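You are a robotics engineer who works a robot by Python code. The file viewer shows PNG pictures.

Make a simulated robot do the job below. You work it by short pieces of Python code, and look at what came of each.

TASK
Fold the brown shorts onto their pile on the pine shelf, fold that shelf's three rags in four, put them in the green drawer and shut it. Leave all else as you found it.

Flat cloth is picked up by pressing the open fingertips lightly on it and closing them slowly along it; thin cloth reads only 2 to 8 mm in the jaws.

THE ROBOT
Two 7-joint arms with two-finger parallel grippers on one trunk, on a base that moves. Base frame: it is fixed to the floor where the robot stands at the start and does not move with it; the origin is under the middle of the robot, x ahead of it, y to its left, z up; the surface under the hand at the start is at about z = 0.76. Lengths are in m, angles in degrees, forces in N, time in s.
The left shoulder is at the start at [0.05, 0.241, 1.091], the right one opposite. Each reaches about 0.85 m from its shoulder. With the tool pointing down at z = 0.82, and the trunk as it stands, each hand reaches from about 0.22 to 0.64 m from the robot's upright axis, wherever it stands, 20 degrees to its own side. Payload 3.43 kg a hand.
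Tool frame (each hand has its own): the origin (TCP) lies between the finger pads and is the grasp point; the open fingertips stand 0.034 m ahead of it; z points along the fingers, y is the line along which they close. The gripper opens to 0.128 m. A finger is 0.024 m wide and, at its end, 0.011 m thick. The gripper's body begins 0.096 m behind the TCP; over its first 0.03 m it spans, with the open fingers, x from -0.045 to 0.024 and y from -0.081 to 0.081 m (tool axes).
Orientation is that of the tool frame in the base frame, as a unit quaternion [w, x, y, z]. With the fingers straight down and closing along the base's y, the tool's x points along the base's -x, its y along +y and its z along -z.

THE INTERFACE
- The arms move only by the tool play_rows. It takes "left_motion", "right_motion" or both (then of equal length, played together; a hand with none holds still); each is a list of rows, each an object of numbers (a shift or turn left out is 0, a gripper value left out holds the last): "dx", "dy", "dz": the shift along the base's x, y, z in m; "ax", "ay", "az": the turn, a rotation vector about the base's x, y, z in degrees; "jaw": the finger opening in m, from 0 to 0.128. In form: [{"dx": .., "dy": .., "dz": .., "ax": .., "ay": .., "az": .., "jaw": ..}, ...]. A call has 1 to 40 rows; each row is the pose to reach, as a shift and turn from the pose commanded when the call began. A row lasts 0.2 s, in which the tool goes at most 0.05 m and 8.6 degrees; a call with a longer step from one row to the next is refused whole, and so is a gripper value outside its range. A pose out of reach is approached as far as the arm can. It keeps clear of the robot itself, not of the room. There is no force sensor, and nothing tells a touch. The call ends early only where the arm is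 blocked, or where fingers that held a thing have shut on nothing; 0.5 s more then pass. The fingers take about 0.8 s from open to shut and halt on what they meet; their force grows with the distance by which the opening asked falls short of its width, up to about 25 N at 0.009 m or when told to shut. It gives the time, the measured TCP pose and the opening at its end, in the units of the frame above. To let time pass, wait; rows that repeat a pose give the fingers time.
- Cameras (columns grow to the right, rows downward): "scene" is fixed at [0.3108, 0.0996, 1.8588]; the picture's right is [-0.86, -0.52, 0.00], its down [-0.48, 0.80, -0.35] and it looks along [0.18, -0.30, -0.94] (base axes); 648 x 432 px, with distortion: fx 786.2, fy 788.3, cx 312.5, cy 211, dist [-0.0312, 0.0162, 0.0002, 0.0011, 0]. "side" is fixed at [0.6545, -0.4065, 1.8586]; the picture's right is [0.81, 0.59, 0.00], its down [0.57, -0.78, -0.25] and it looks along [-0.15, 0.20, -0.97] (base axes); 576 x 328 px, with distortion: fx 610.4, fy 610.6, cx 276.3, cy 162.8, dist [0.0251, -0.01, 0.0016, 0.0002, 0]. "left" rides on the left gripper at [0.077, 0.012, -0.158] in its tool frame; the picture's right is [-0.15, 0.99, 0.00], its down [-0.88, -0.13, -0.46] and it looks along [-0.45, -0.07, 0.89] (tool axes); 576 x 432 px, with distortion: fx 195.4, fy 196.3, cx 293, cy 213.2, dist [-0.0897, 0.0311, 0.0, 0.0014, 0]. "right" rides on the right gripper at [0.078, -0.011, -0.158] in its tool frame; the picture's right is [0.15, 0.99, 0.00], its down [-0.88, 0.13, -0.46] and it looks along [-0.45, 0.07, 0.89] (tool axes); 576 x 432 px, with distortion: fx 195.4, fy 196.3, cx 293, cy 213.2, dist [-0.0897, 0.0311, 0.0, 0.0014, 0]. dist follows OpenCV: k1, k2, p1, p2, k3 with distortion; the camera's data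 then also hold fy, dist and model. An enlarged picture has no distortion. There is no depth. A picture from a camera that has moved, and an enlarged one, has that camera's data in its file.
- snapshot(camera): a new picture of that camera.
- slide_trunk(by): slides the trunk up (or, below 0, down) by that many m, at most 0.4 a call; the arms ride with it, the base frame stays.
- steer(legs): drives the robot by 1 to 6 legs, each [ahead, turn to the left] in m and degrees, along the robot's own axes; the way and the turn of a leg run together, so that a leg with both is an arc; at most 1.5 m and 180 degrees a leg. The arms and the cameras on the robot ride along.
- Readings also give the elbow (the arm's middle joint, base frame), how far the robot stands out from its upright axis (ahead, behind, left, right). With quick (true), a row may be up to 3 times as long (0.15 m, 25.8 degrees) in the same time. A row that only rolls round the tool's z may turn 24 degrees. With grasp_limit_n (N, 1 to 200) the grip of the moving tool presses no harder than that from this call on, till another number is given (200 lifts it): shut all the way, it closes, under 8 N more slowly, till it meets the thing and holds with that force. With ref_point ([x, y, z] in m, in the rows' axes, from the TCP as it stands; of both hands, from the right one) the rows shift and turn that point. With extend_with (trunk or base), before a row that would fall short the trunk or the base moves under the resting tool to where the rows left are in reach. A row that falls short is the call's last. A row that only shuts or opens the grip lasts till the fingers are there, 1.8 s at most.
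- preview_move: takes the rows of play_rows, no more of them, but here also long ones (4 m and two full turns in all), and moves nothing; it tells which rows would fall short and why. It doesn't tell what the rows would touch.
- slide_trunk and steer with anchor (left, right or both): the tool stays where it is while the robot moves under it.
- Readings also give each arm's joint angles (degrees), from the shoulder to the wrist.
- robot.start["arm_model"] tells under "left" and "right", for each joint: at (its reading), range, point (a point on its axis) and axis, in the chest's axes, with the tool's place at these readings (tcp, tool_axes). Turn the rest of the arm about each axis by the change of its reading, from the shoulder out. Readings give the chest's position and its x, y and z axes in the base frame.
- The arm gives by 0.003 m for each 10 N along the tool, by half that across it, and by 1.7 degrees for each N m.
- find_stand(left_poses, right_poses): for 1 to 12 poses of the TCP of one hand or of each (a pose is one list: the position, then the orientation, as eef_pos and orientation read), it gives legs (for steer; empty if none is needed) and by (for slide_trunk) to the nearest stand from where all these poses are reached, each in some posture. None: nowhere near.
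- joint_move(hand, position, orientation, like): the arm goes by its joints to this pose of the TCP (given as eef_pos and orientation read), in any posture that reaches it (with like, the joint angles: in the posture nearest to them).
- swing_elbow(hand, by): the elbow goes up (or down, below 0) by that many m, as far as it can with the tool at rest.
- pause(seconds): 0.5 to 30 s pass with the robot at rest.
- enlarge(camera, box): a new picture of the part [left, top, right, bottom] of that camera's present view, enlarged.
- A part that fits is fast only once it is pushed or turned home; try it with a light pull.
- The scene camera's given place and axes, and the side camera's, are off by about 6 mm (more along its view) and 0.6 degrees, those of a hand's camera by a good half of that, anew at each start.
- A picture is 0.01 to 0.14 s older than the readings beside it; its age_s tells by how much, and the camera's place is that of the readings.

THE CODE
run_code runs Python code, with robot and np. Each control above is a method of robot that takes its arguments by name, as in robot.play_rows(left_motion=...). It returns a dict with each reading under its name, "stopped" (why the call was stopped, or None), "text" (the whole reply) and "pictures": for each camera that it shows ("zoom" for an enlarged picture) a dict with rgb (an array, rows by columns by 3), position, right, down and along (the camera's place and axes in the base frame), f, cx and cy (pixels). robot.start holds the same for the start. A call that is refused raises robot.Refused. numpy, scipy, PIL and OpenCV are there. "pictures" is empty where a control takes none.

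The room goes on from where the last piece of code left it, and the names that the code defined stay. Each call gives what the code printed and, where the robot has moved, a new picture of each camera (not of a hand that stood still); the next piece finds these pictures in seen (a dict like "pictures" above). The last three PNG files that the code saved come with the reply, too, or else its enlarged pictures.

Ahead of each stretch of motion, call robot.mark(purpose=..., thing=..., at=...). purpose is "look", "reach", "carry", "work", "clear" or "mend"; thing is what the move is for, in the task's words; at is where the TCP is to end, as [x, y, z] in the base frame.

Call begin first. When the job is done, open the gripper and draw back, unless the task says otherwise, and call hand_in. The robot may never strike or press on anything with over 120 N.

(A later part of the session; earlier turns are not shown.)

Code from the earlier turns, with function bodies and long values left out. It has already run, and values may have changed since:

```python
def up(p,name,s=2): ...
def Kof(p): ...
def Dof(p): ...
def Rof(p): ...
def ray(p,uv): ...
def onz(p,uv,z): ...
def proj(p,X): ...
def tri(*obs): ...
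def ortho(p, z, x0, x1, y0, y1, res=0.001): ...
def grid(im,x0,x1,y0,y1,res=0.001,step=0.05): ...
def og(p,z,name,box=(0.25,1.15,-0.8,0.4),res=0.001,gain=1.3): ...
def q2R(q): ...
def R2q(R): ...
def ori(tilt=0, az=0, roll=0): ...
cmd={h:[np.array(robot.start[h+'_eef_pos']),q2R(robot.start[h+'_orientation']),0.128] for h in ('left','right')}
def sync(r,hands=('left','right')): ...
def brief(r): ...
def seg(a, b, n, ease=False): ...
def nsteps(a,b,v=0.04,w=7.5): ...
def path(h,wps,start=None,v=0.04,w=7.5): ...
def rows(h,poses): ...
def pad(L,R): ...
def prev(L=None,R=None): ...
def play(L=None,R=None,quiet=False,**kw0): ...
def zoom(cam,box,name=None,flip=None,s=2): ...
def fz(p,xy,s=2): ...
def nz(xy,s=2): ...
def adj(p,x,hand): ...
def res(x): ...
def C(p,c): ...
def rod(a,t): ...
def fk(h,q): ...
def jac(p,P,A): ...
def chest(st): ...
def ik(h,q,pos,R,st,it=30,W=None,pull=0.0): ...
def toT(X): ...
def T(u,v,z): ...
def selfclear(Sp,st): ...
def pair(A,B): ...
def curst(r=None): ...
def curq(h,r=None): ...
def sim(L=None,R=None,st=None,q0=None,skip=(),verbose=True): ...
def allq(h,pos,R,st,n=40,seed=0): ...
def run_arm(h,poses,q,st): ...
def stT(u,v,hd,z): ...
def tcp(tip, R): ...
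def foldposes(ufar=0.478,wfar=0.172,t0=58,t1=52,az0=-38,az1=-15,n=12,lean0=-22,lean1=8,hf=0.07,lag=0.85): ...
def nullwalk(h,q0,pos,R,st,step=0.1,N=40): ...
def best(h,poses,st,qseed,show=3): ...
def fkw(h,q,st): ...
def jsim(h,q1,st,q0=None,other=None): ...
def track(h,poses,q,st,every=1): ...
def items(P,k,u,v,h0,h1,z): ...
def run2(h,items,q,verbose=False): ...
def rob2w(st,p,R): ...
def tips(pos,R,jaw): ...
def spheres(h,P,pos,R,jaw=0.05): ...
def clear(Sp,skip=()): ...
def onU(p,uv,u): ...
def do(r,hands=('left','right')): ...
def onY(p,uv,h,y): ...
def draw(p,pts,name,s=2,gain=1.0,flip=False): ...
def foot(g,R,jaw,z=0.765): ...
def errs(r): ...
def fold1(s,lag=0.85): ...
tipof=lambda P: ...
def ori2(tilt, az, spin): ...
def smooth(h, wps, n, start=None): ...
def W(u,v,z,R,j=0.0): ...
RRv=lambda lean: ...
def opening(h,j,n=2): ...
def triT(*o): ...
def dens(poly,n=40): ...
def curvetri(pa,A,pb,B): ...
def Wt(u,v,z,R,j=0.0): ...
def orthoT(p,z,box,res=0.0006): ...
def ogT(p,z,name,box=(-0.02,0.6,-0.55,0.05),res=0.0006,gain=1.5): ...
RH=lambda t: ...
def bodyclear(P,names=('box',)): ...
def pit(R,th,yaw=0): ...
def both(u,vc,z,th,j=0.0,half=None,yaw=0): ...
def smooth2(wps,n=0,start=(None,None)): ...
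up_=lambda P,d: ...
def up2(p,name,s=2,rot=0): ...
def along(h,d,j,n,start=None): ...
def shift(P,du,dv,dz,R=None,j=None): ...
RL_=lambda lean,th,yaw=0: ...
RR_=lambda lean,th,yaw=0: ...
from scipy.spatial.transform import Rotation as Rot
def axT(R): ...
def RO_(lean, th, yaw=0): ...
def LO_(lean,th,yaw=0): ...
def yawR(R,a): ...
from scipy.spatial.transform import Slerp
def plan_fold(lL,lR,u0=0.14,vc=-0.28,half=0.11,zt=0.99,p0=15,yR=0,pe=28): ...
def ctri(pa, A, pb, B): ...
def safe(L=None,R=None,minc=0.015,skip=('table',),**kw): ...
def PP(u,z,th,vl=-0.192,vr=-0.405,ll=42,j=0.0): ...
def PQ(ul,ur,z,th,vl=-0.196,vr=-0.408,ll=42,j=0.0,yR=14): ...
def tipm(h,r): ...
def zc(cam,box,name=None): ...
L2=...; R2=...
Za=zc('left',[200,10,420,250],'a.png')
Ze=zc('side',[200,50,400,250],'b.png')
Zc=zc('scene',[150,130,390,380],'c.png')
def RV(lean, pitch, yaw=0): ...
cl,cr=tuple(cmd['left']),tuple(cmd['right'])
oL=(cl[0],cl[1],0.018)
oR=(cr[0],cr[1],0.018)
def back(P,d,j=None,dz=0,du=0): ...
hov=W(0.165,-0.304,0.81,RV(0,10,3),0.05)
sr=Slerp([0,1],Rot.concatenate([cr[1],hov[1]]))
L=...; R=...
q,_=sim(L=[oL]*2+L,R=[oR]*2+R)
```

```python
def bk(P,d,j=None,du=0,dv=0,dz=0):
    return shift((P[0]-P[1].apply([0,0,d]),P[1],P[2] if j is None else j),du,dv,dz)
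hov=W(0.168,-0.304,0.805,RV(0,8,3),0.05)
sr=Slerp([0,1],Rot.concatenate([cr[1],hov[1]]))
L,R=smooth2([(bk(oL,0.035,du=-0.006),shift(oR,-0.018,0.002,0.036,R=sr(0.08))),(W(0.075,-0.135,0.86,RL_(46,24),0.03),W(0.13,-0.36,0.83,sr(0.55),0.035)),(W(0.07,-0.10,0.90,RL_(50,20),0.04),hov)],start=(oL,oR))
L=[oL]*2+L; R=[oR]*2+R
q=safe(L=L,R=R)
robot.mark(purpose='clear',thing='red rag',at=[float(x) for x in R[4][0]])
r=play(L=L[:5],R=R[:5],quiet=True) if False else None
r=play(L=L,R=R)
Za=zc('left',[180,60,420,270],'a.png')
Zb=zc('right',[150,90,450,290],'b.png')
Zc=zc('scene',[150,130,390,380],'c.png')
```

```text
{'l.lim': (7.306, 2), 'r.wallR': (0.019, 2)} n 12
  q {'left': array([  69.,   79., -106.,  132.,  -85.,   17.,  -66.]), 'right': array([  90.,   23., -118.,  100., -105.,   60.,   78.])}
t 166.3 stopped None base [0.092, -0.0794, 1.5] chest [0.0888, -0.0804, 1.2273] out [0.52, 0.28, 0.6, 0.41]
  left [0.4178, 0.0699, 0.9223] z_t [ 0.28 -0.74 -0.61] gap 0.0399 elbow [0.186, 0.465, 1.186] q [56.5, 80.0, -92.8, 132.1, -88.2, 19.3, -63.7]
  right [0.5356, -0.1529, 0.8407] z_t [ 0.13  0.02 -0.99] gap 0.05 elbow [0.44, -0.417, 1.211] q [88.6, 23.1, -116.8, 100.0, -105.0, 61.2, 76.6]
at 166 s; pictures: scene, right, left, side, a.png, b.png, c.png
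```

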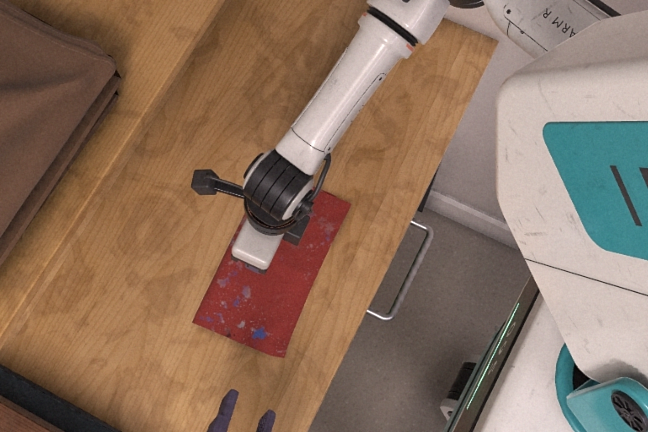

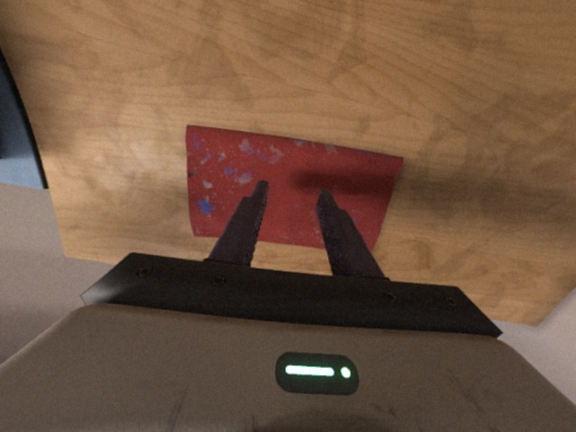

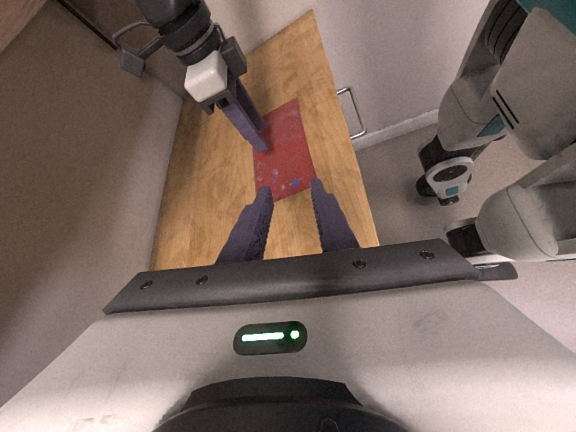

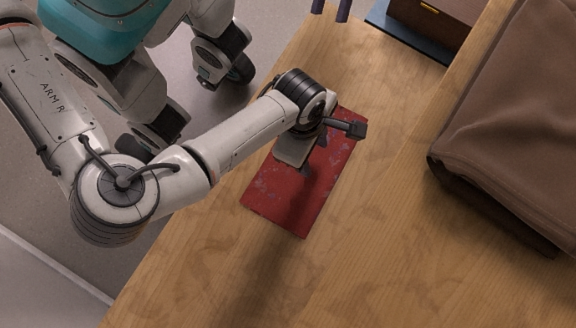

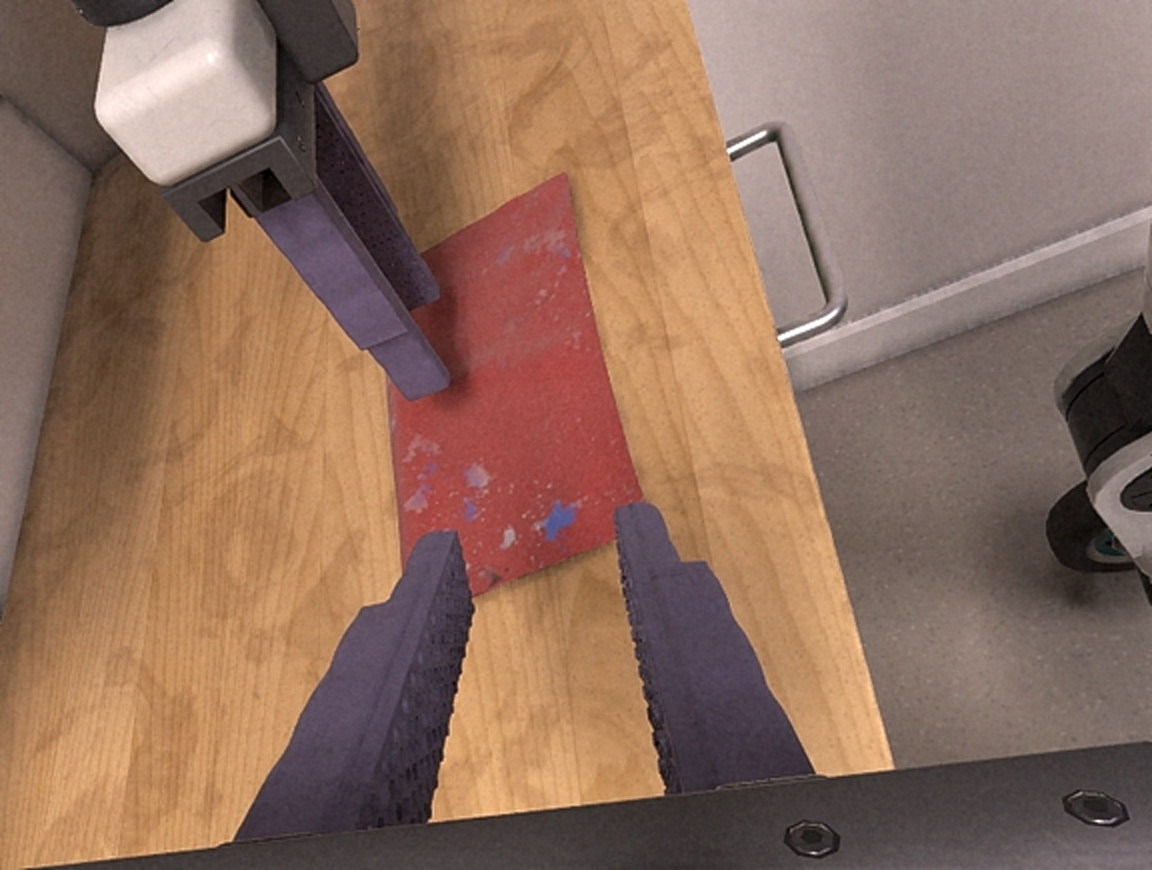

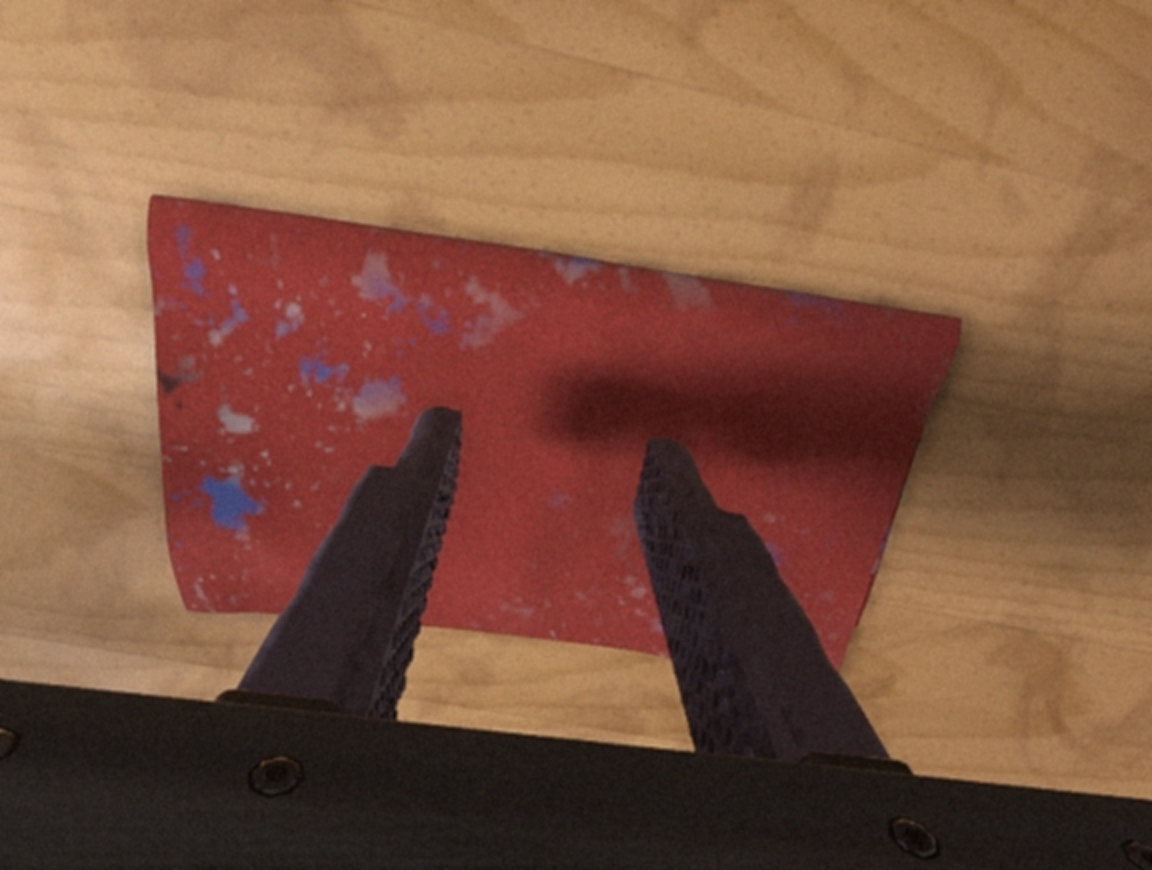

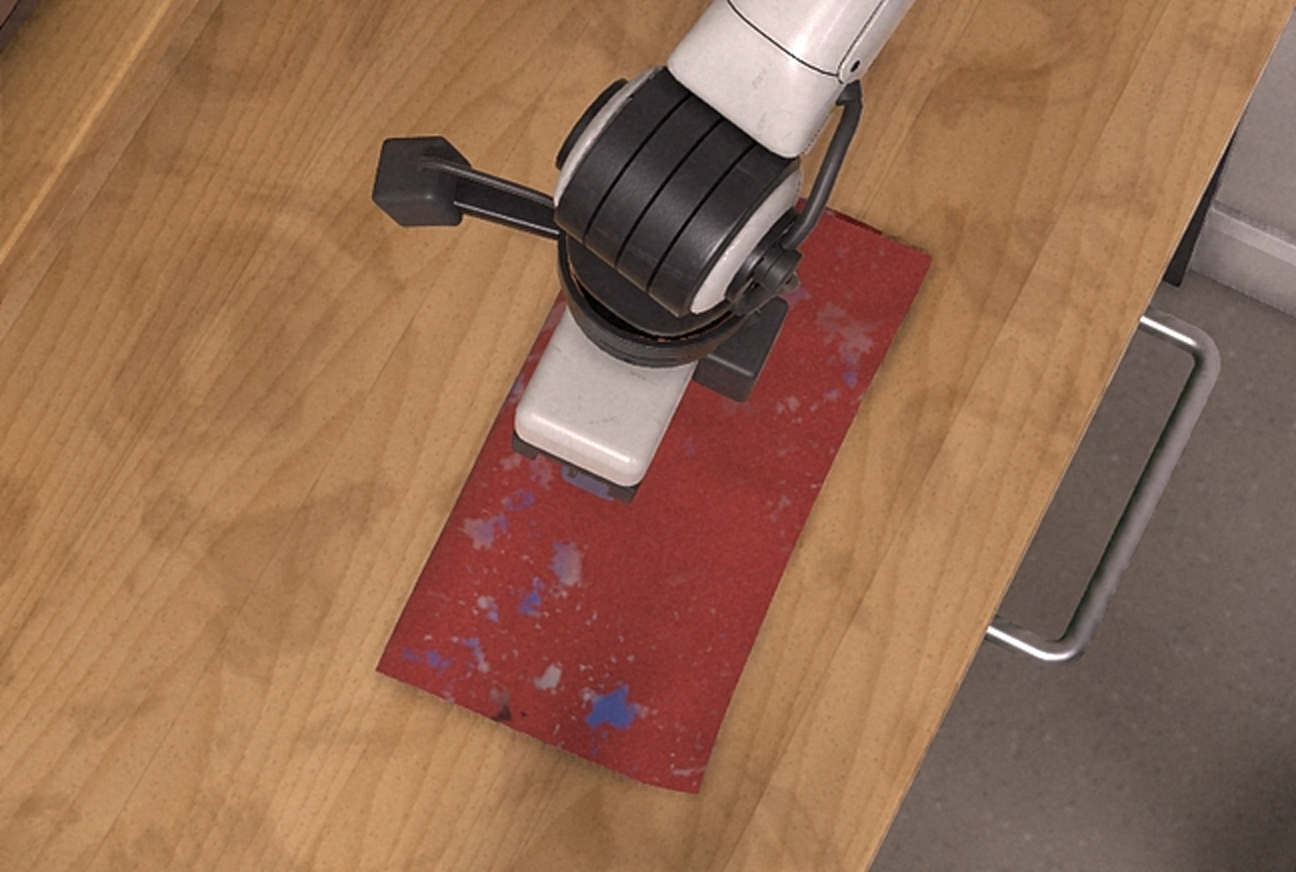

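```python
print(toT(onz(Zc,nz((932,255)),0.764)).round(4),toT(onz(Za,nz((566,173)),0.764)).round(4))
print(toT(onz(Zc,nz((699,794)),0.764)).round(4),toT(onz(Zb,nz((188,610)),0.764)).round(4))
print(toT(onz(Zb,nz((152,196)),0.770)).round(4),toT(onz(Zb,nz((962,319)),0.772)).round(4))
```

```text
[ 0.0909 -0.4339  0.764 ] [ 0.092  -0.4368  0.764 ]
[ 0.0741 -0.1867  0.764 ] [ 0.0767 -0.1831  0.764 ]
[ 0.2184 -0.1703  0.77  ] [ 0.234  -0.4265  0.772 ]
at 166 s; pictures: none, as the robot has not moved
```

```python
RLv=RV(0,10,3); RRv=RV(0,10,3)
gl=Wt(0.088,-0.208,0.7605,RLv,0.036); gr=Wt(0.097,-0.411,0.7605,RRv,0.036)
hl=shift(gl,0,0,0.012); hr=shift(gr,0,0,0.012)
sl=Slerp([0,1],Rot.concatenate([cmd['left'][1],RLv]))
L,R=smooth2([(W(0.075,-0.15,0.85,sl(0.55),0.038),W(0.125,-0.375,0.80,RRv,0.04)),(hl,hr)])
q,d=sim(L=L,R=R); print(d['pair'],d['r.wallR'])
L2,R2=smooth2([(W(0.13,-0.226,0.83,RLv),W(0.14,-0.393,0.83,RRv)),(W(0.19,-0.226,0.855,RLv),W(0.20,-0.393,0.855,RRv))],start=(shift(gl,0,-0.018,0,j=0),shift(gr,0,0.018,0,j=0)))
q,d=sim(L=L2,R=R2,q0=q); print(d['pair'],d['r.wallR'])
```

```text
{'l.step': (-23.39, 0), 'l.lim': (2.302, 6), 'pair': (0.027, 17)} n 18
  q {'left': array([  36.,   12.,  -70.,  105., -151.,  102.,   80.]), 'right': array([  88.,   44., -127.,  119., -124.,   56.,   83.])}
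(0.027, 17) (0.071, 17)
{'l.lim': (7.353, 2), 'l.shelf': (0.033, 4), 'r.shelf': (0.025, 4), 'pair': (-0.009, 0)} n 5
  q {'left': array([  50.,    5.,  -61.,   90., -142.,  106.,   70.]), 'right': array([  97.,   37., -119.,  104., -100.,   60.,   64.])}
(-0.009, 0) (0.083, 1)
at 166 s; pictures: none, as the robot has not moved
```

```python
RLv=RV(0,14,3); RRv=RV(0,14,3)
gl=Wt(0.086,-0.208,0.7605,RLv,0.036); gr=Wt(0.097,-0.411,0.7605,RRv,0.036)
print(toT(tipof(gl)),toT(tipof(gr)))
def pinchV(g,sg,lean,pitch,yaw,n=6,hold=2,frac=1.0):
    # close with the finger on side sg (+1: +V finger) standing still
    t0=toT(tipof(g)); out=[]
    for i in range(1,n+1):
        s=i/n; j=g[2]*(1-s)
        out.append(W(t0[0],t0[1]+sg*frac*(g[2]-max(j,0.003))/2,t0[2],RV(lean*s*s,pitch,yaw),j))
    return out+[out[-1]]*hold
pl=pinchV(gl,-1,-8,14,3); pr=pinchV(gr,1,8,14,3)
hl=shift(gl,0,0,0.012); hr=shift(gr,0,0,0.012)
sl=Slerp([0,1],Rot.concatenate([cmd['left'][1],RLv]))
L,R=smooth2([(W(0.075,-0.15,0.85,sl(0.55),0.038),W(0.125,-0.375,0.80,RRv,0.04)),(hl,hr)])
q=safe(L=L,R=R)
L2,R2=smooth2([(shift(pl[-1],0.035,0,0.06),shift(pr[-1],0.035,0,0.06)),(shift(pl[-1],0.10,0,0.09),shift(pr[-1],0.10,0,0.09))],start=(pl[-1],pr[-1]))
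q,d=sim(L=[gl]+pl+L2,R=[gr]+pr+R2,q0=q); print(d['pair'],d['r.wallR'])
robot.mark(purpose='mend',thing='red rag',at=[float(x) for x in gr[0]])
r=play(L=L,R=R)
Za=zc('left',[220,130,370,260],'a.png')
Zb=zc('right',[220,130,370,260],'b.png')
```

```text
[ 0.086  -0.208   0.7629] [ 0.097  -0.411   0.7629]
{'l.step': (-24.598, 0), 'l.lim': (1.999, 5), 'l.self': (0.042, 8), 'pair': (0.027, 16)} n 17
  q {'left': array([  32.,   11.,  -70.,  107., -159.,  104.,   79.]), 'right': array([  87.,   45., -128.,  122., -133.,   57.,   88.])}
{'l.lim': (4.452, 2), 'r.shelf': (0.039, 12), 'pair': (0.02, 2)} n 13
  q {'left': array([  43.,   10.,  -57.,  100., -147.,  100.,   70.]), 'right': array([  99.,   44., -123.,  108., -102.,   48.,   64.])}
(0.02, 2) (0.052, 9)
t 170.3 stopped None base [0.092, -0.0794, 1.5] chest [0.0889, -0.0801, 1.2258] out [0.43, 0.28, 0.35, 0.52]
  left [0.4425, -0.064, 0.8097] z_t [ 0.24  0.03 -0.97] gap 0.0367 elbow [0.356, 0.227, 1.02] q [47.2, 14.7, -84.4, 107.8, -145.4, 96.9, 92.9]
  right [0.4698, -0.2662, 0.8094] z_t [ 0.24  0.03 -0.97] gap 0.036 elbow [0.375, -0.527, 1.197] q [85.5, 46.3, -125.5, 122.0, -131.8, 57.8, 86.1]
at 170 s; pictures: scene, right, left, side, a.png, b.png
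```

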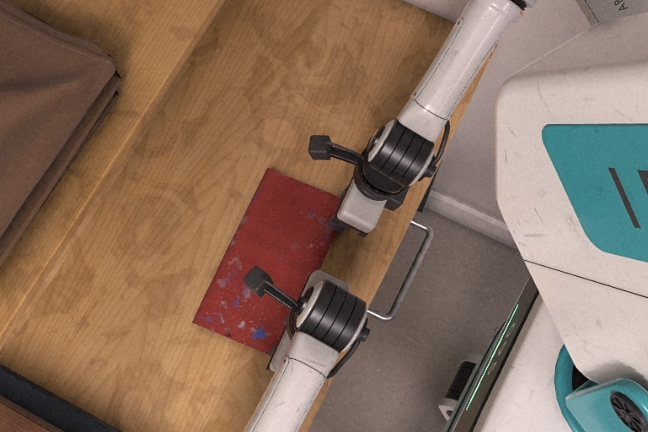

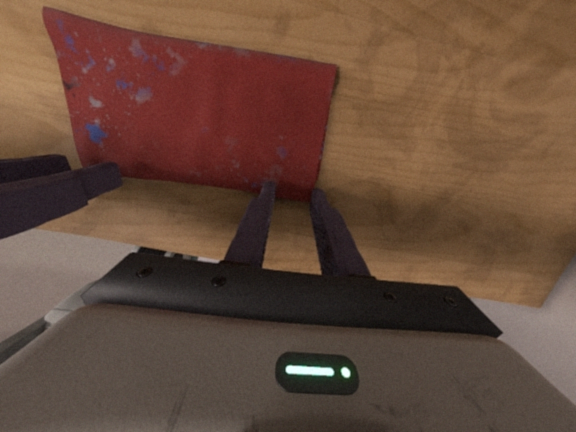

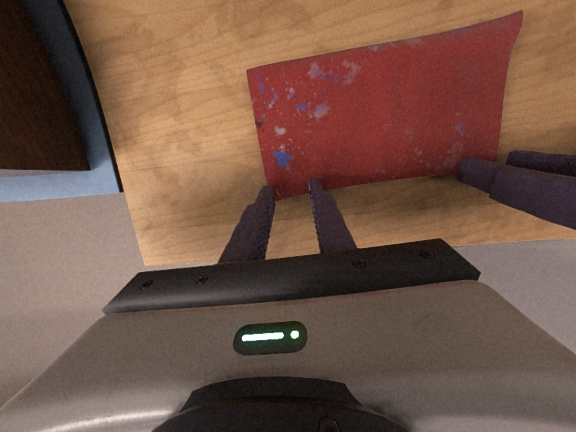

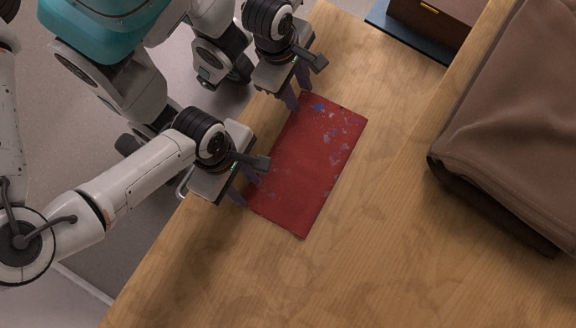

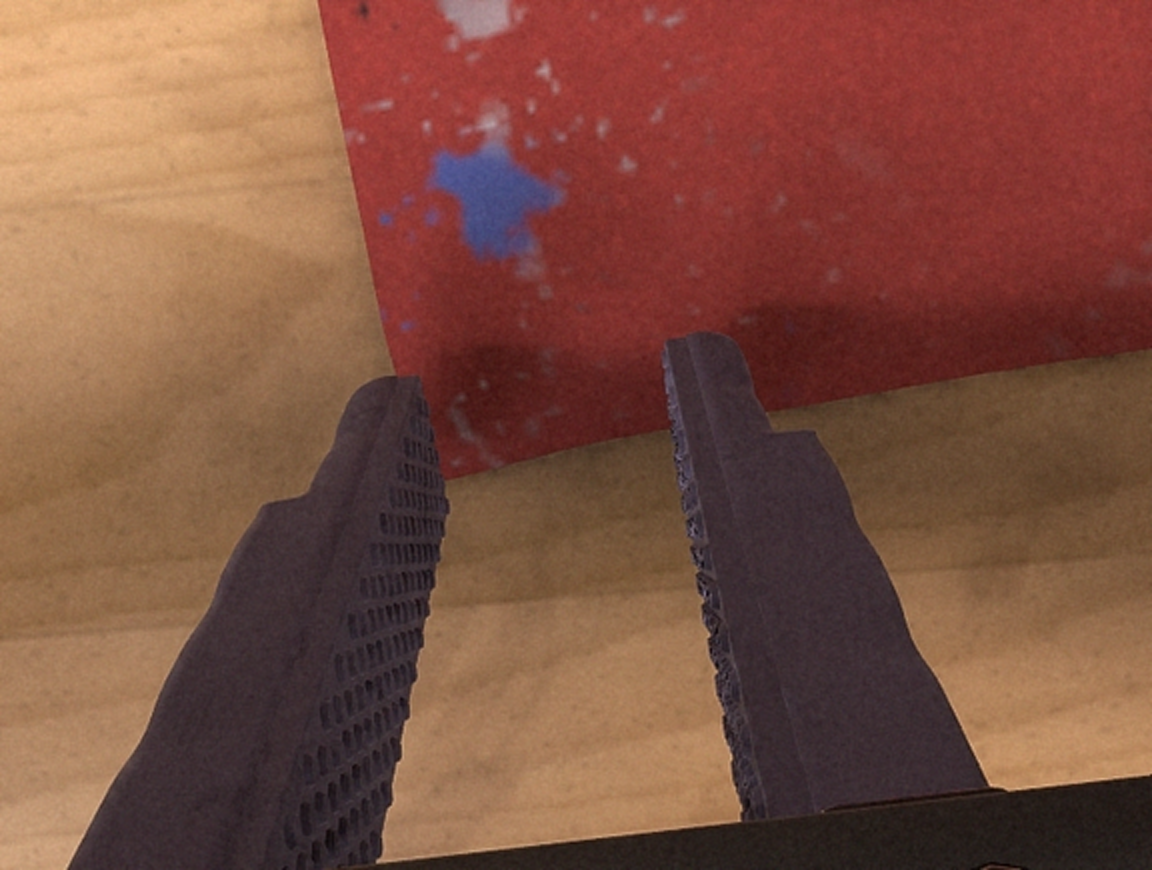

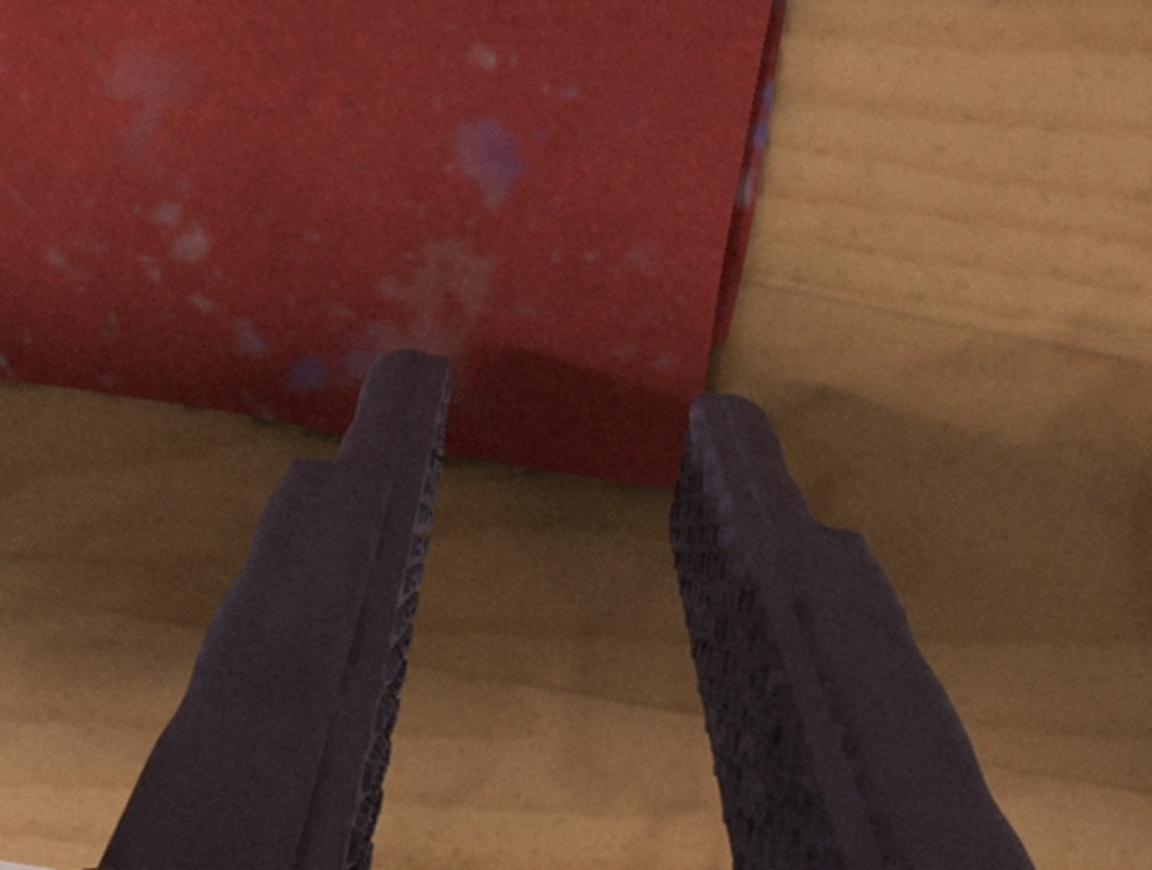

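```python
for nm,Z,pts in [('R',Zb,[(725,345),(710,350),(675,485),(445,455),(200,405)]),('L',Za,[(448,478),(665,430),(900,388),(392,372)])]:
    print(nm,[toT(onz(Z,nz(p),0.763))[:2].round(4).tolist() for p in pts])
def foot(P):
    out=[]
    for sy in (-1,1):
        out.append([toT(P[0]+P[1].apply([x,sy*P[2]/2,0.034])).round(4).tolist() for x in (-0.012,0.012)])
    return out
print(foot(gl)); print(foot(gr))
for nm,Z,h in [('R',Zb,'right'),('L',Za,'left')]:
    P=cmd[h]; print(nm,[(np.array(proj(Z,P[0]+P[1].apply([0.011,sy*P[2]/2,0.034])))*2).round(0) for sy in (-1,1)])
```

```text
R [[0.1188, -0.435], [0.1175, -0.4327], [0.0938, -0.4317], [0.0915, -0.3919], [0.0922, -0.3502]]
L [[0.079, -0.1868], [0.0843, -0.2254], [0.0882, -0.266], [0.0983, -0.179]]
[[[0.0734, -0.1906, 0.76], [0.0967, -0.1894, 0.7658]], [[0.0753, -0.2266, 0.76], [0.0986, -0.2254, 0.7658]]]
[[[0.0844, -0.3936, 0.76], [0.1077, -0.3924, 0.7658]], [[0.0863, -0.4296, 0.76], [0.1096, -0.4284, 0.7658]]]
R [array([[459., 375.]]), array([[685., 406.]])]
L [array([[442., 390.]]), array([[662., 359.]])]
at 170 s; pictures: none, as the robot has not moved
```

```python
gl=Wt(0.091,-0.209,0.7603,RV(0,6,3),0.036); gr=Wt(0.102,-0.409,0.7603,RV(0,6,3),0.036)
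pl=pinchV(gl,-1,-9,6,3); pr=pinchV(gr,1,9,6,3)
L=seg(tuple(cmd['left']),gl,2); R=seg(tuple(cmd['right']),gr,2)
q=safe(L=L+pl,R=R+pr)
r=play(L=L+[gl]+pl,R=R+[gr]+pr)
print(toT(tipm('left',r))-toT(tipof(pl[-1])),toT(tipm('right',r))-toT(tipof(pr[-1])))
Za=zc('left',[220,110,370,240],'a.png')
Zb=zc('right',[220,110,370,240],'b.png')
Ze=zc('side',[200,60,400,250],'c.png')
```

```text
{'pair': (0.018, 3)} n 10
  q {'left': array([  45.,   19.,  -79.,  104., -138.,   85.,   85.]), 'right': array([  85.,   46., -124.,  112., -113.,   47.,   70.])}
t 172.6 stopped None base [0.092, -0.0794, 1.5] chest [0.0888, -0.0802, 1.2259] out [0.47, 0.28, 0.38, 0.53]
  left [0.453, -0.0748, 0.7968] z_t [ 0.12 -0.14 -0.98] gap 0.0 elbow [0.344, 0.248, 1.015] q [44.7, 18.6, -78.2, 104.1, -137.6, 85.7, 85.3]
  right [0.4791, -0.2513, 0.7974] z_t [ 0.08  0.16 -0.98] gap 0.0021 elbow [0.374, -0.527, 1.193] q [84.4, 46.5, -122.8, 112.6, -112.8, 47.8, 69.2]
[-0.0004  0.0005  0.002 ] [ 0.0008 -0.      0.0026]
at 173 s; pictures: scene, right, left, side, a.png, b.png, c.png
```

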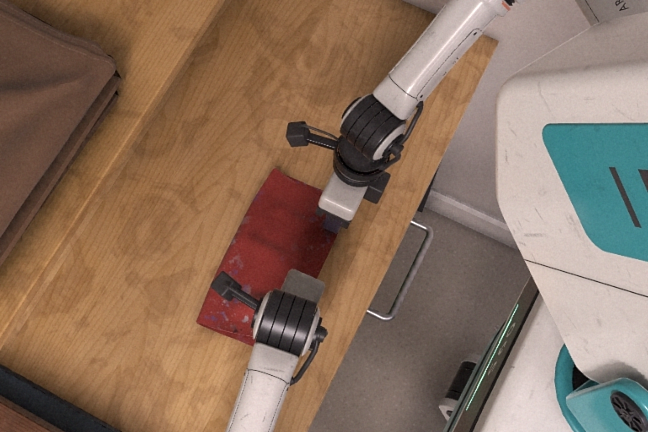

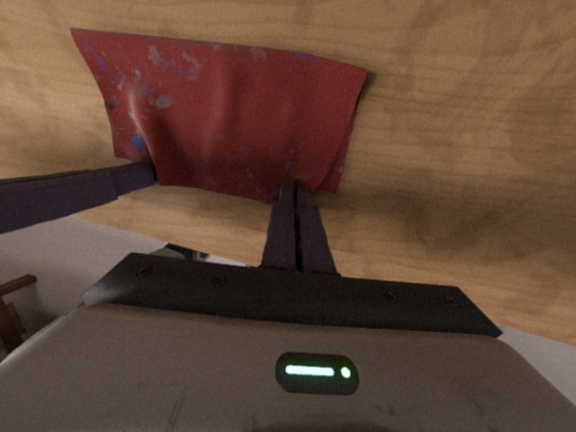

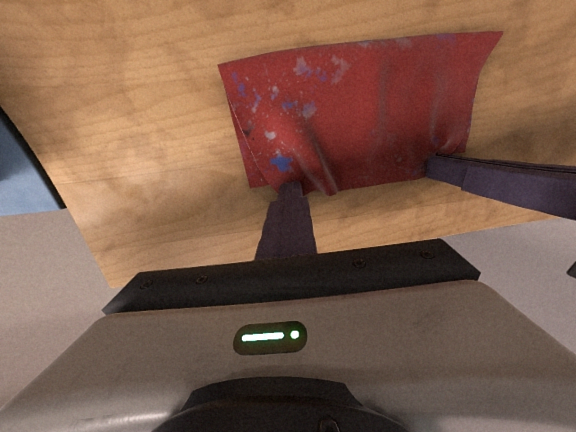

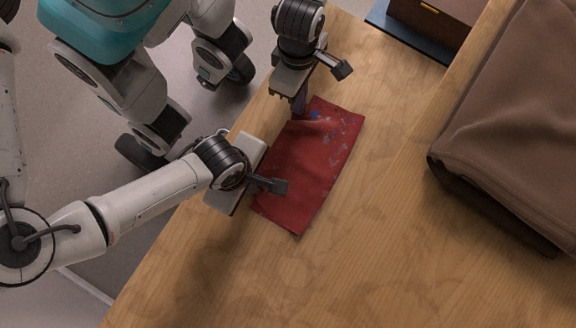

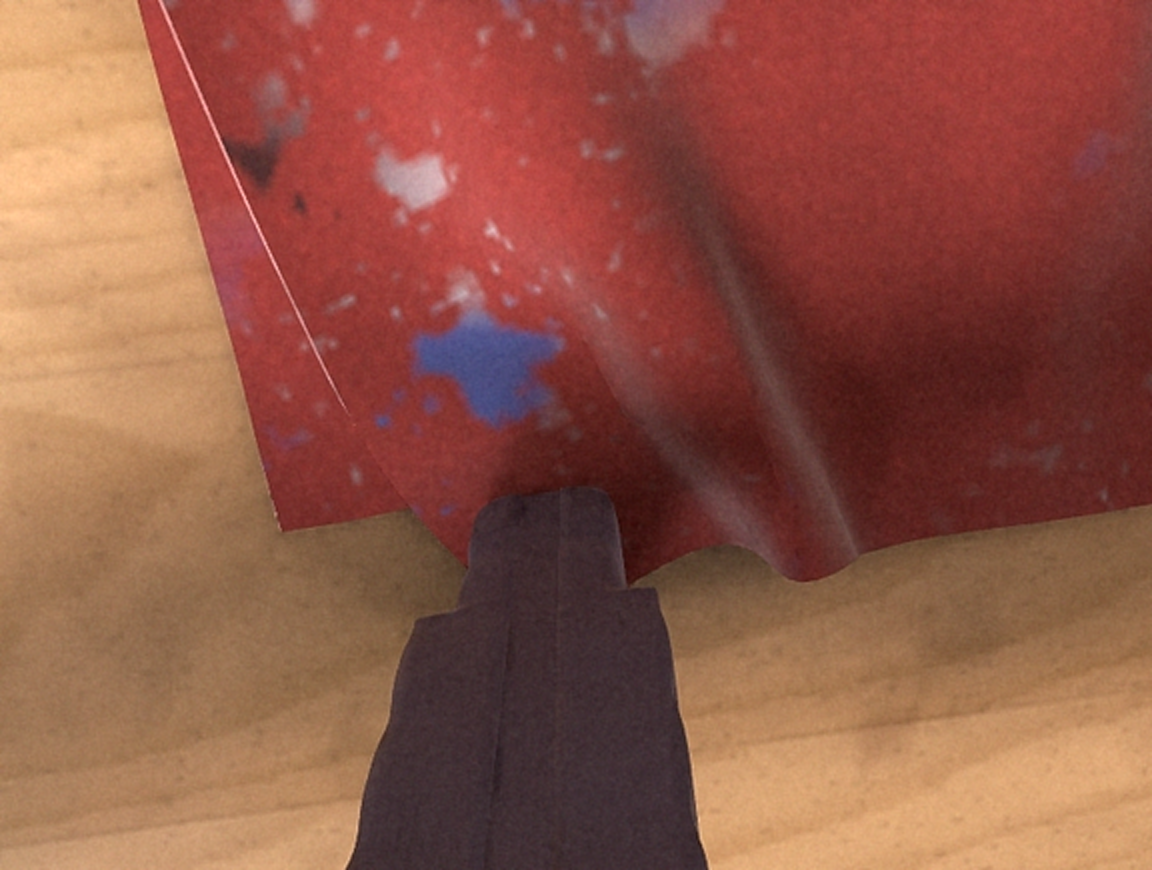

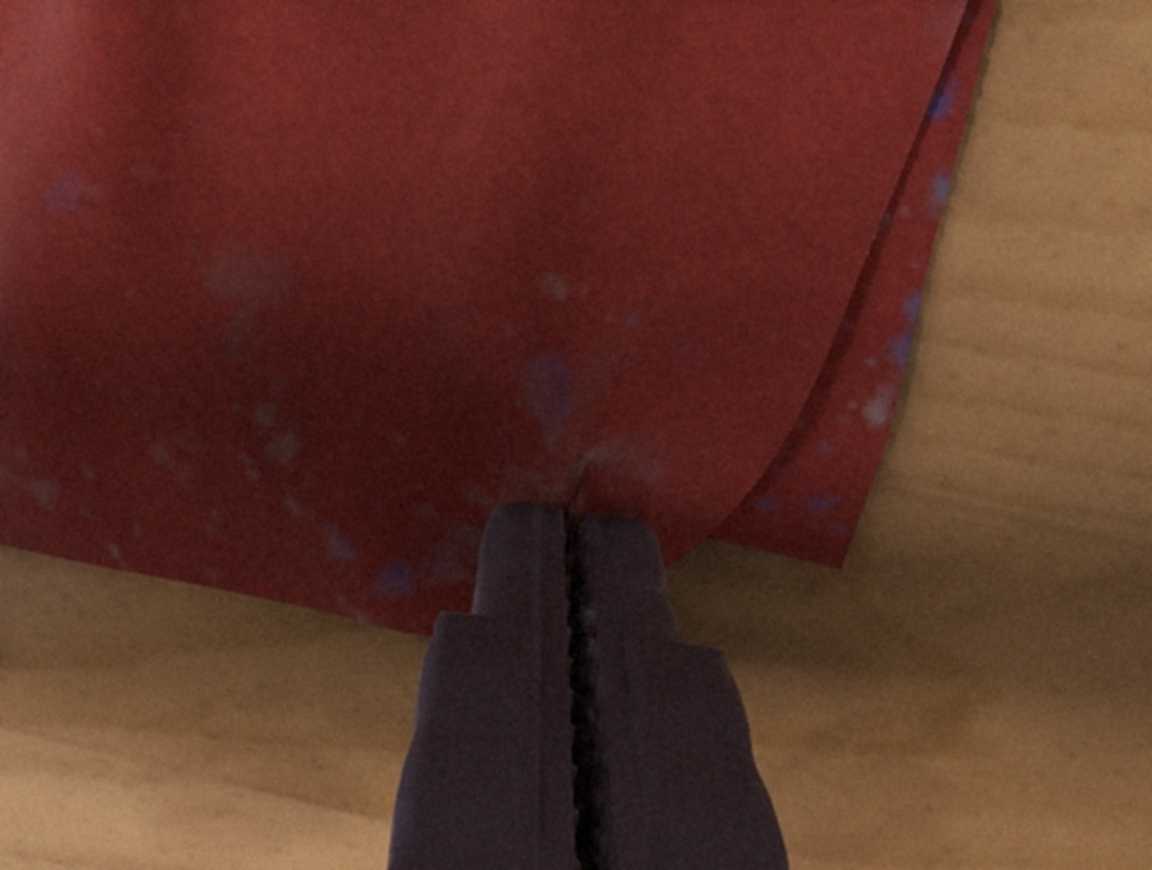

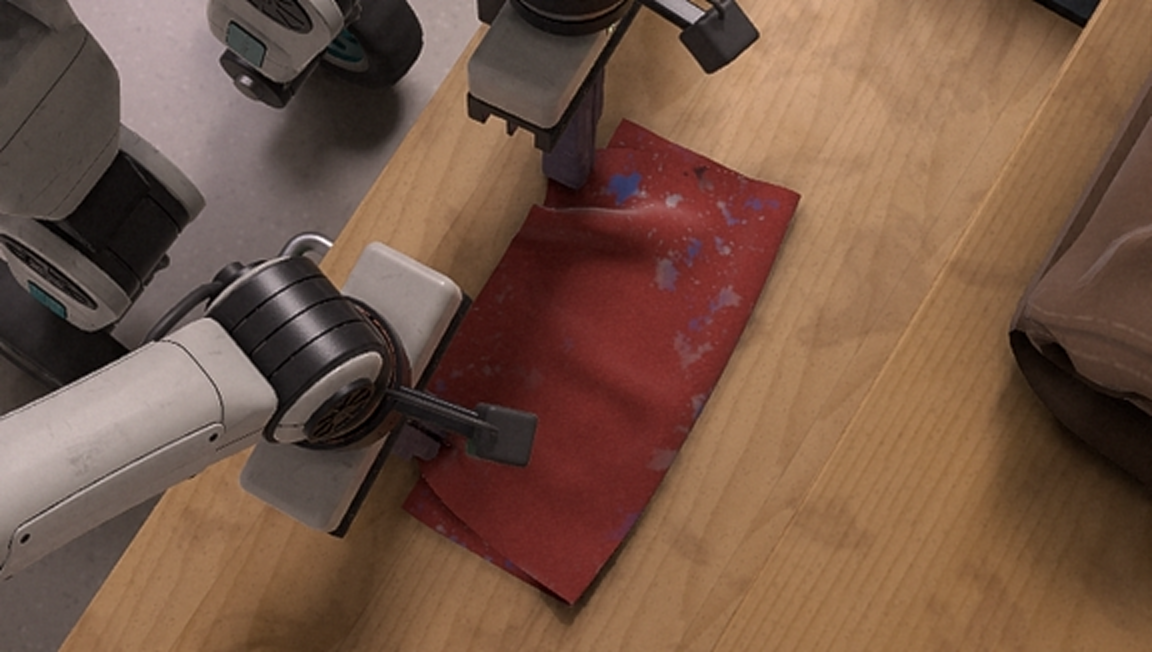

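```python
t0=toT(tipof(gl))
Lb=[W(t0[0],-0.209-(0.036-j)/2+0.001,t0[2],RV(ln,6,3),j) for j,ln in [(0.012,-6),(0.024,-3),(0.036,-1)]]
gl2=W(t0[0]+0.001,-0.210,t0[2]-0.0008,RV(0.3,3,3),0.036)
Rh=[W(*toT(tipof(pr[-1]))+np.array([0,0,0.003]),RV(14,6,3),0.0)]*5
r=play(L=Lb+[Lb[-1]]*2,R=Rh)
Za=zc('left',[220,110,370,240],'a.png')
print(toT(tipm('left',r)))
```

```text
t 173.7 stopped None base [0.092, -0.0794, 1.5] chest [0.0889, -0.0803, 1.2259] out [0.47, 0.28, 0.36, 0.54]
  left [0.4524, -0.0623, 0.7967] z_t [ 0.1  -0.   -0.99] gap 0.036 elbow [0.356, 0.23, 1.021] q [47.1, 15.2, -80.1, 101.0, -136.7, 93.1, 86.0]
  right [0.4793, -0.2549, 0.7991] z_t [ 0.07  0.25 -0.97] gap 0.0021 elbow [0.362, -0.541, 1.197] q [85.2, 49.8, -124.1, 112.1, -108.4, 41.8, 63.1]
[ 0.0906 -0.2078  0.7629]
at 174 s; pictures: scene, right, left, side, a.png
```

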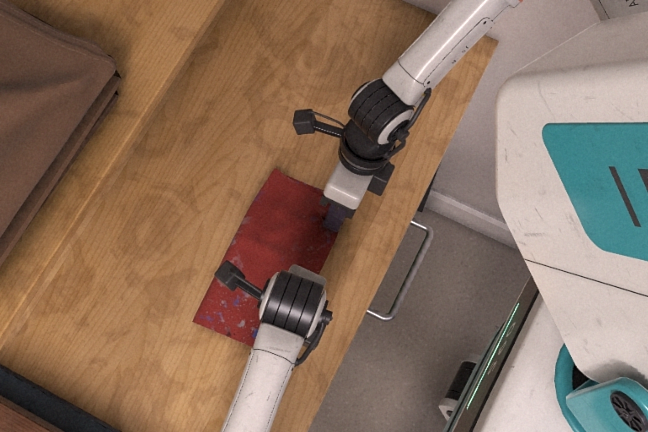

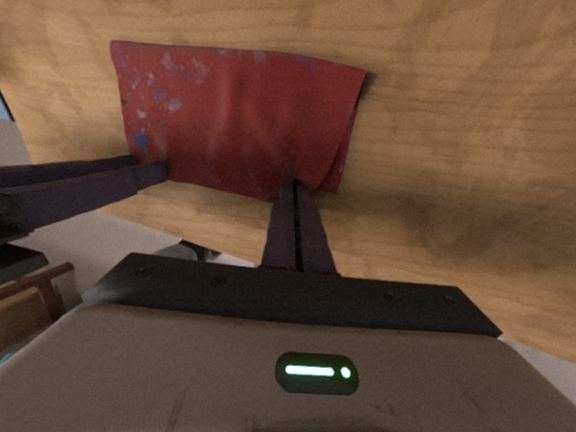

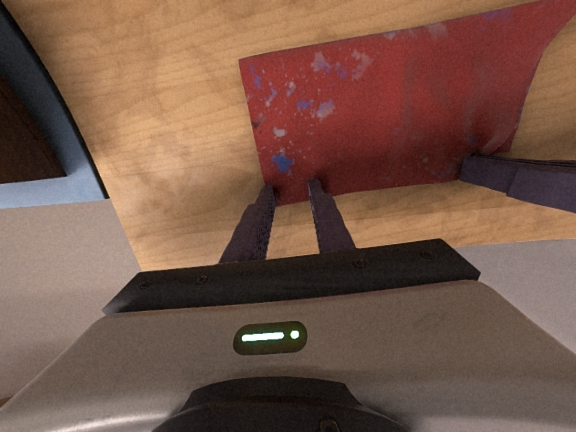

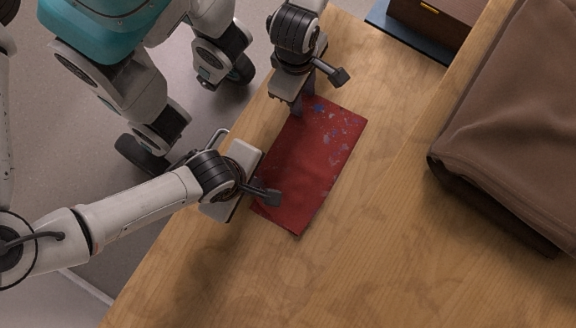

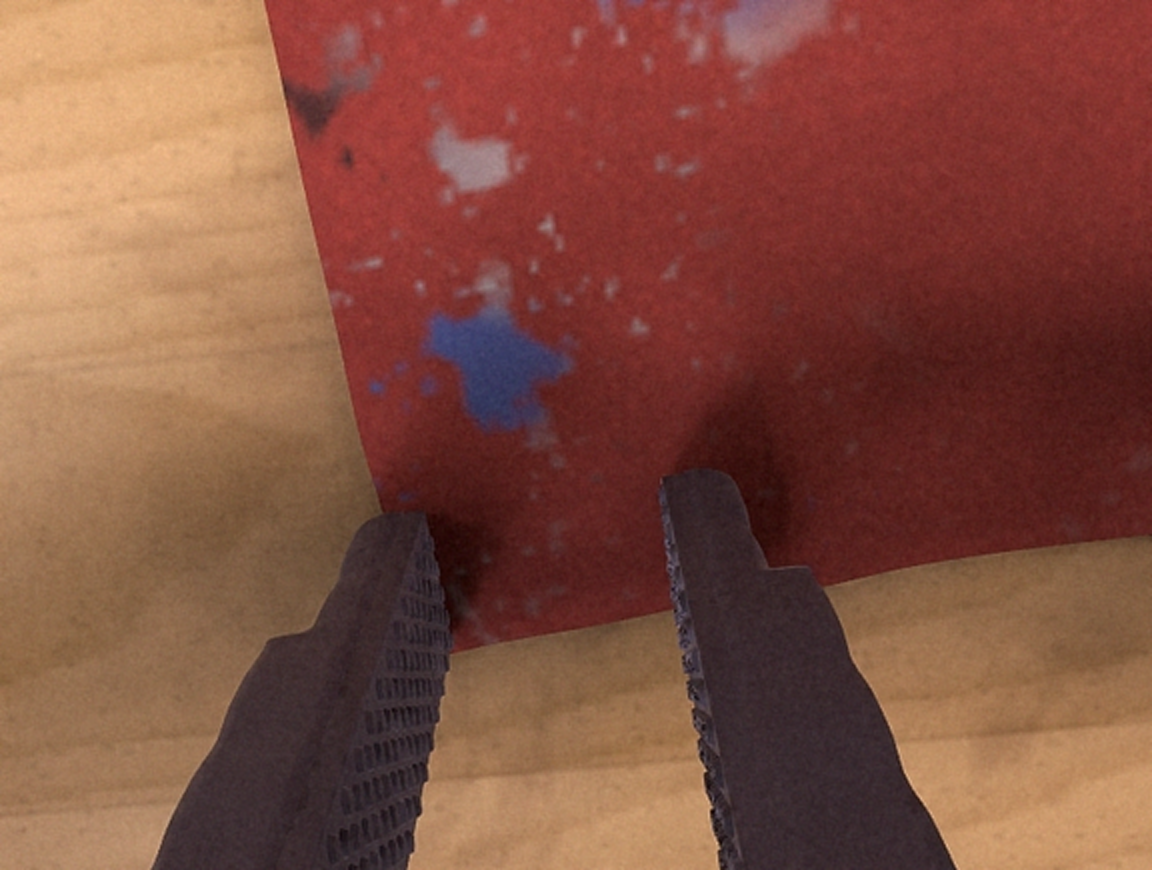

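```python
gl2=W(0.092,-0.209,t0[2]-0.001,RV(0.7,4,3),0.036)
pl=[W(0.092,-0.209-0.6*(0.036-max(j,0.003))/2,t0[2]-0.0012,RV(0.7,4,3),j) for j in np.linspace(0.036,0,8)[1:]]
L=[gl2]+pl+[pl[-1]]*2
q=safe(L=L,R=[tuple(cmd['right'])]*len(L),minc=0.01)
r=play(L=L)
print(toT(tipm('left',r))-toT(tipof(pl[-1])))
Za=zc('left',[220,110,370,240],'a.png')
```

```text
{'pair': (0.037, 9)} n 10
  q {'left': array([  48.,   12.,  -80.,   96., -135.,   94.,   85.]), 'right': array([  85.,   50., -124.,  112., -109.,   41.,   63.])}
t 176.3 stopped None base [0.092, -0.0794, 1.5] chest [0.0889, -0.0802, 1.2258] out [0.47, 0.28, 0.34, 0.54]
  left [0.4555, -0.074, 0.7962] z_t [ 0.07  0.02 -1.  ] gap 0.0024 elbow [0.363, 0.211, 1.023] q [48.1, 11.6, -79.8, 96.4, -134.7, 94.6, 85.1]
  right [0.4793, -0.2548, 0.7991] z_t [ 0.07  0.25 -0.97] gap 0.0021 elbow [0.362, -0.541, 1.197] q [85.2, 49.8, -124.1, 112.1, -108.4, 41.8, 63.1]
[-0.0004  0.0001  0.0021]
at 176 s; pictures: scene, left, side, a.png
```

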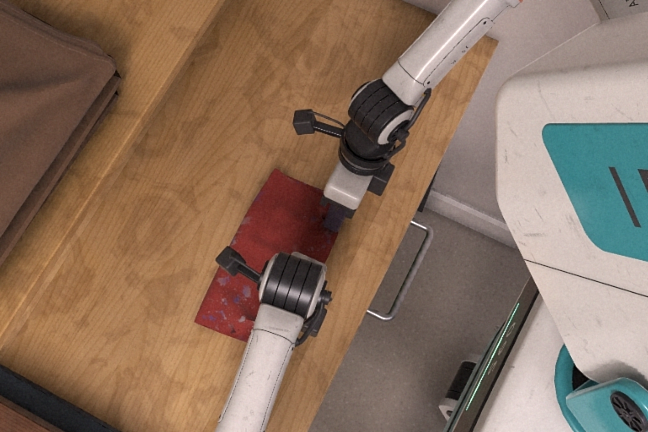

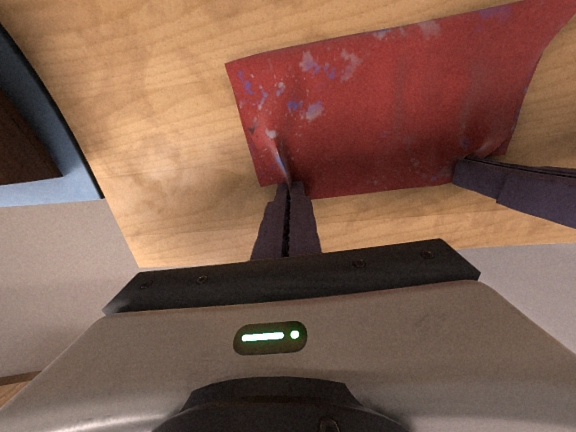

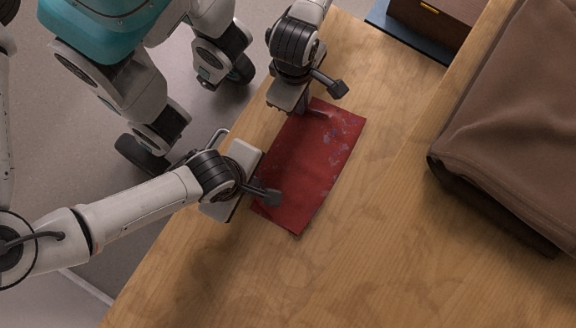

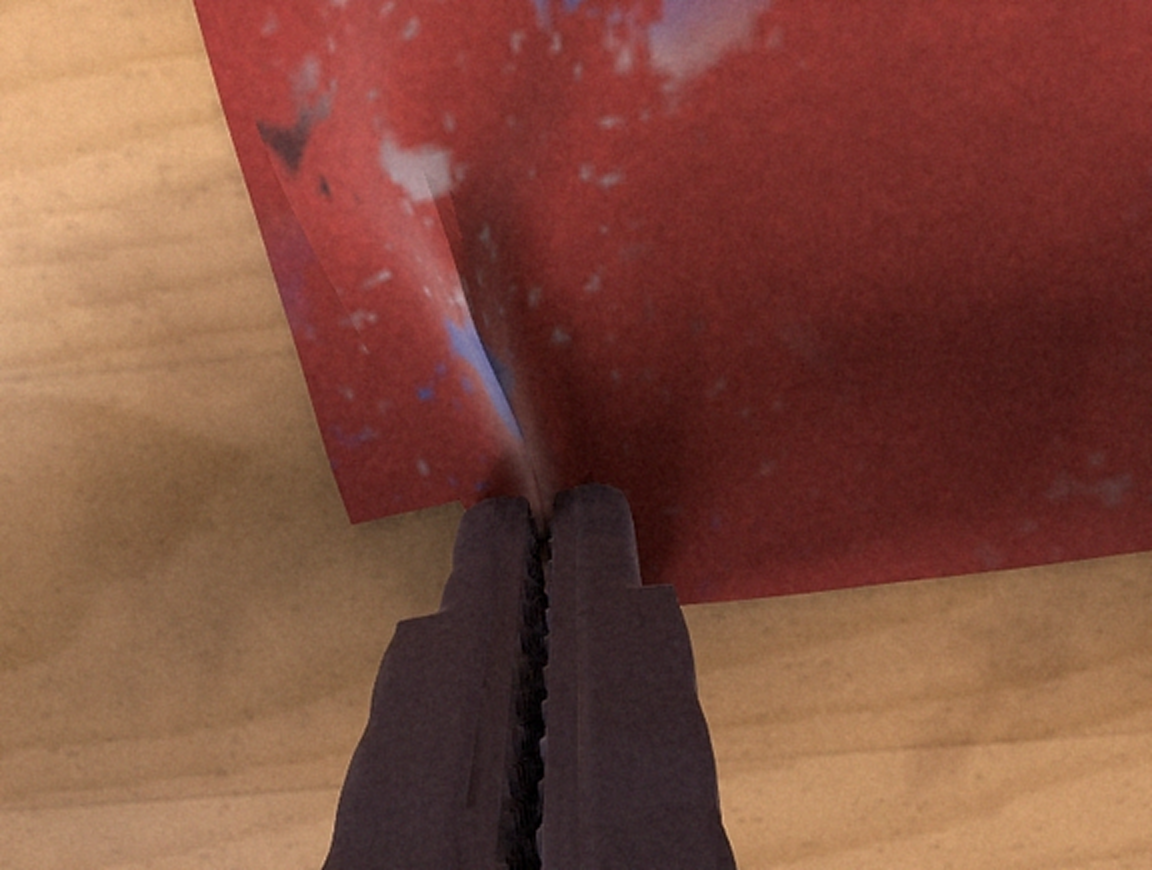

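```python
def PV(ul,ur,z,th,vl=-0.218,vr=-0.399,j=0.0,ll=-8,lr=10): return (W(ul,vl,z,RV(ll,th,3),j),W(ur,vr,z,RV(lr,th,3),j))
L,R=smooth2([PV(0.112,0.122,0.805,10,vr=-0.395,ll=-4,lr=13),PV(0.155,0.165,0.848,16),PV(0.205,0.217,0.865,20)],n=7)
q=safe(L=L,R=R)
robot.mark(purpose='work',thing='red rag',at=[float(x) for x in R[-1][0]])
r=play(L=L,R=R)
Za=zc('left',[170,100,520,270],'a.png')
Ze=zc('side',[200,60,400,250],'b.png')
Zc=zc('scene',[150,130,390,380],'c.png')
```

```text
{'l.shelf': (0.049, 6), 'r.shelf': (0.035, 6), 'r.wallR': (0.041, 1), 'pair': (0.043, 0)} n 7
  q {'left': array([  57.,   17.,  -73.,  103., -139.,   91.,   83.]), 'right': array([  96.,   48., -118.,  110., -110.,   48.,   66.])}
t 178.3 stopped None base [0.092, -0.0794, 1.5] chest [0.0888, -0.0802, 1.2273] out [0.53, 0.28, 0.38, 0.53]
  left [0.559, -0.0604, 0.8981] z_t [ 0.35 -0.09 -0.93] gap 0.0024 elbow [0.386, 0.244, 1.067] q [56.8, 17.5, -72.9, 102.7, -138.5, 90.8, 82.4]
  right [0.5859, -0.2507, 0.8983] z_t [ 0.32  0.21 -0.93] gap 0.0021 elbow [0.368, -0.536, 1.235] q [94.5, 48.9, -116.8, 110.1, -110.2, 48.4, 65.5]
at 179 s; pictures: scene, right, left, side, a.png, b.png, c.png
```

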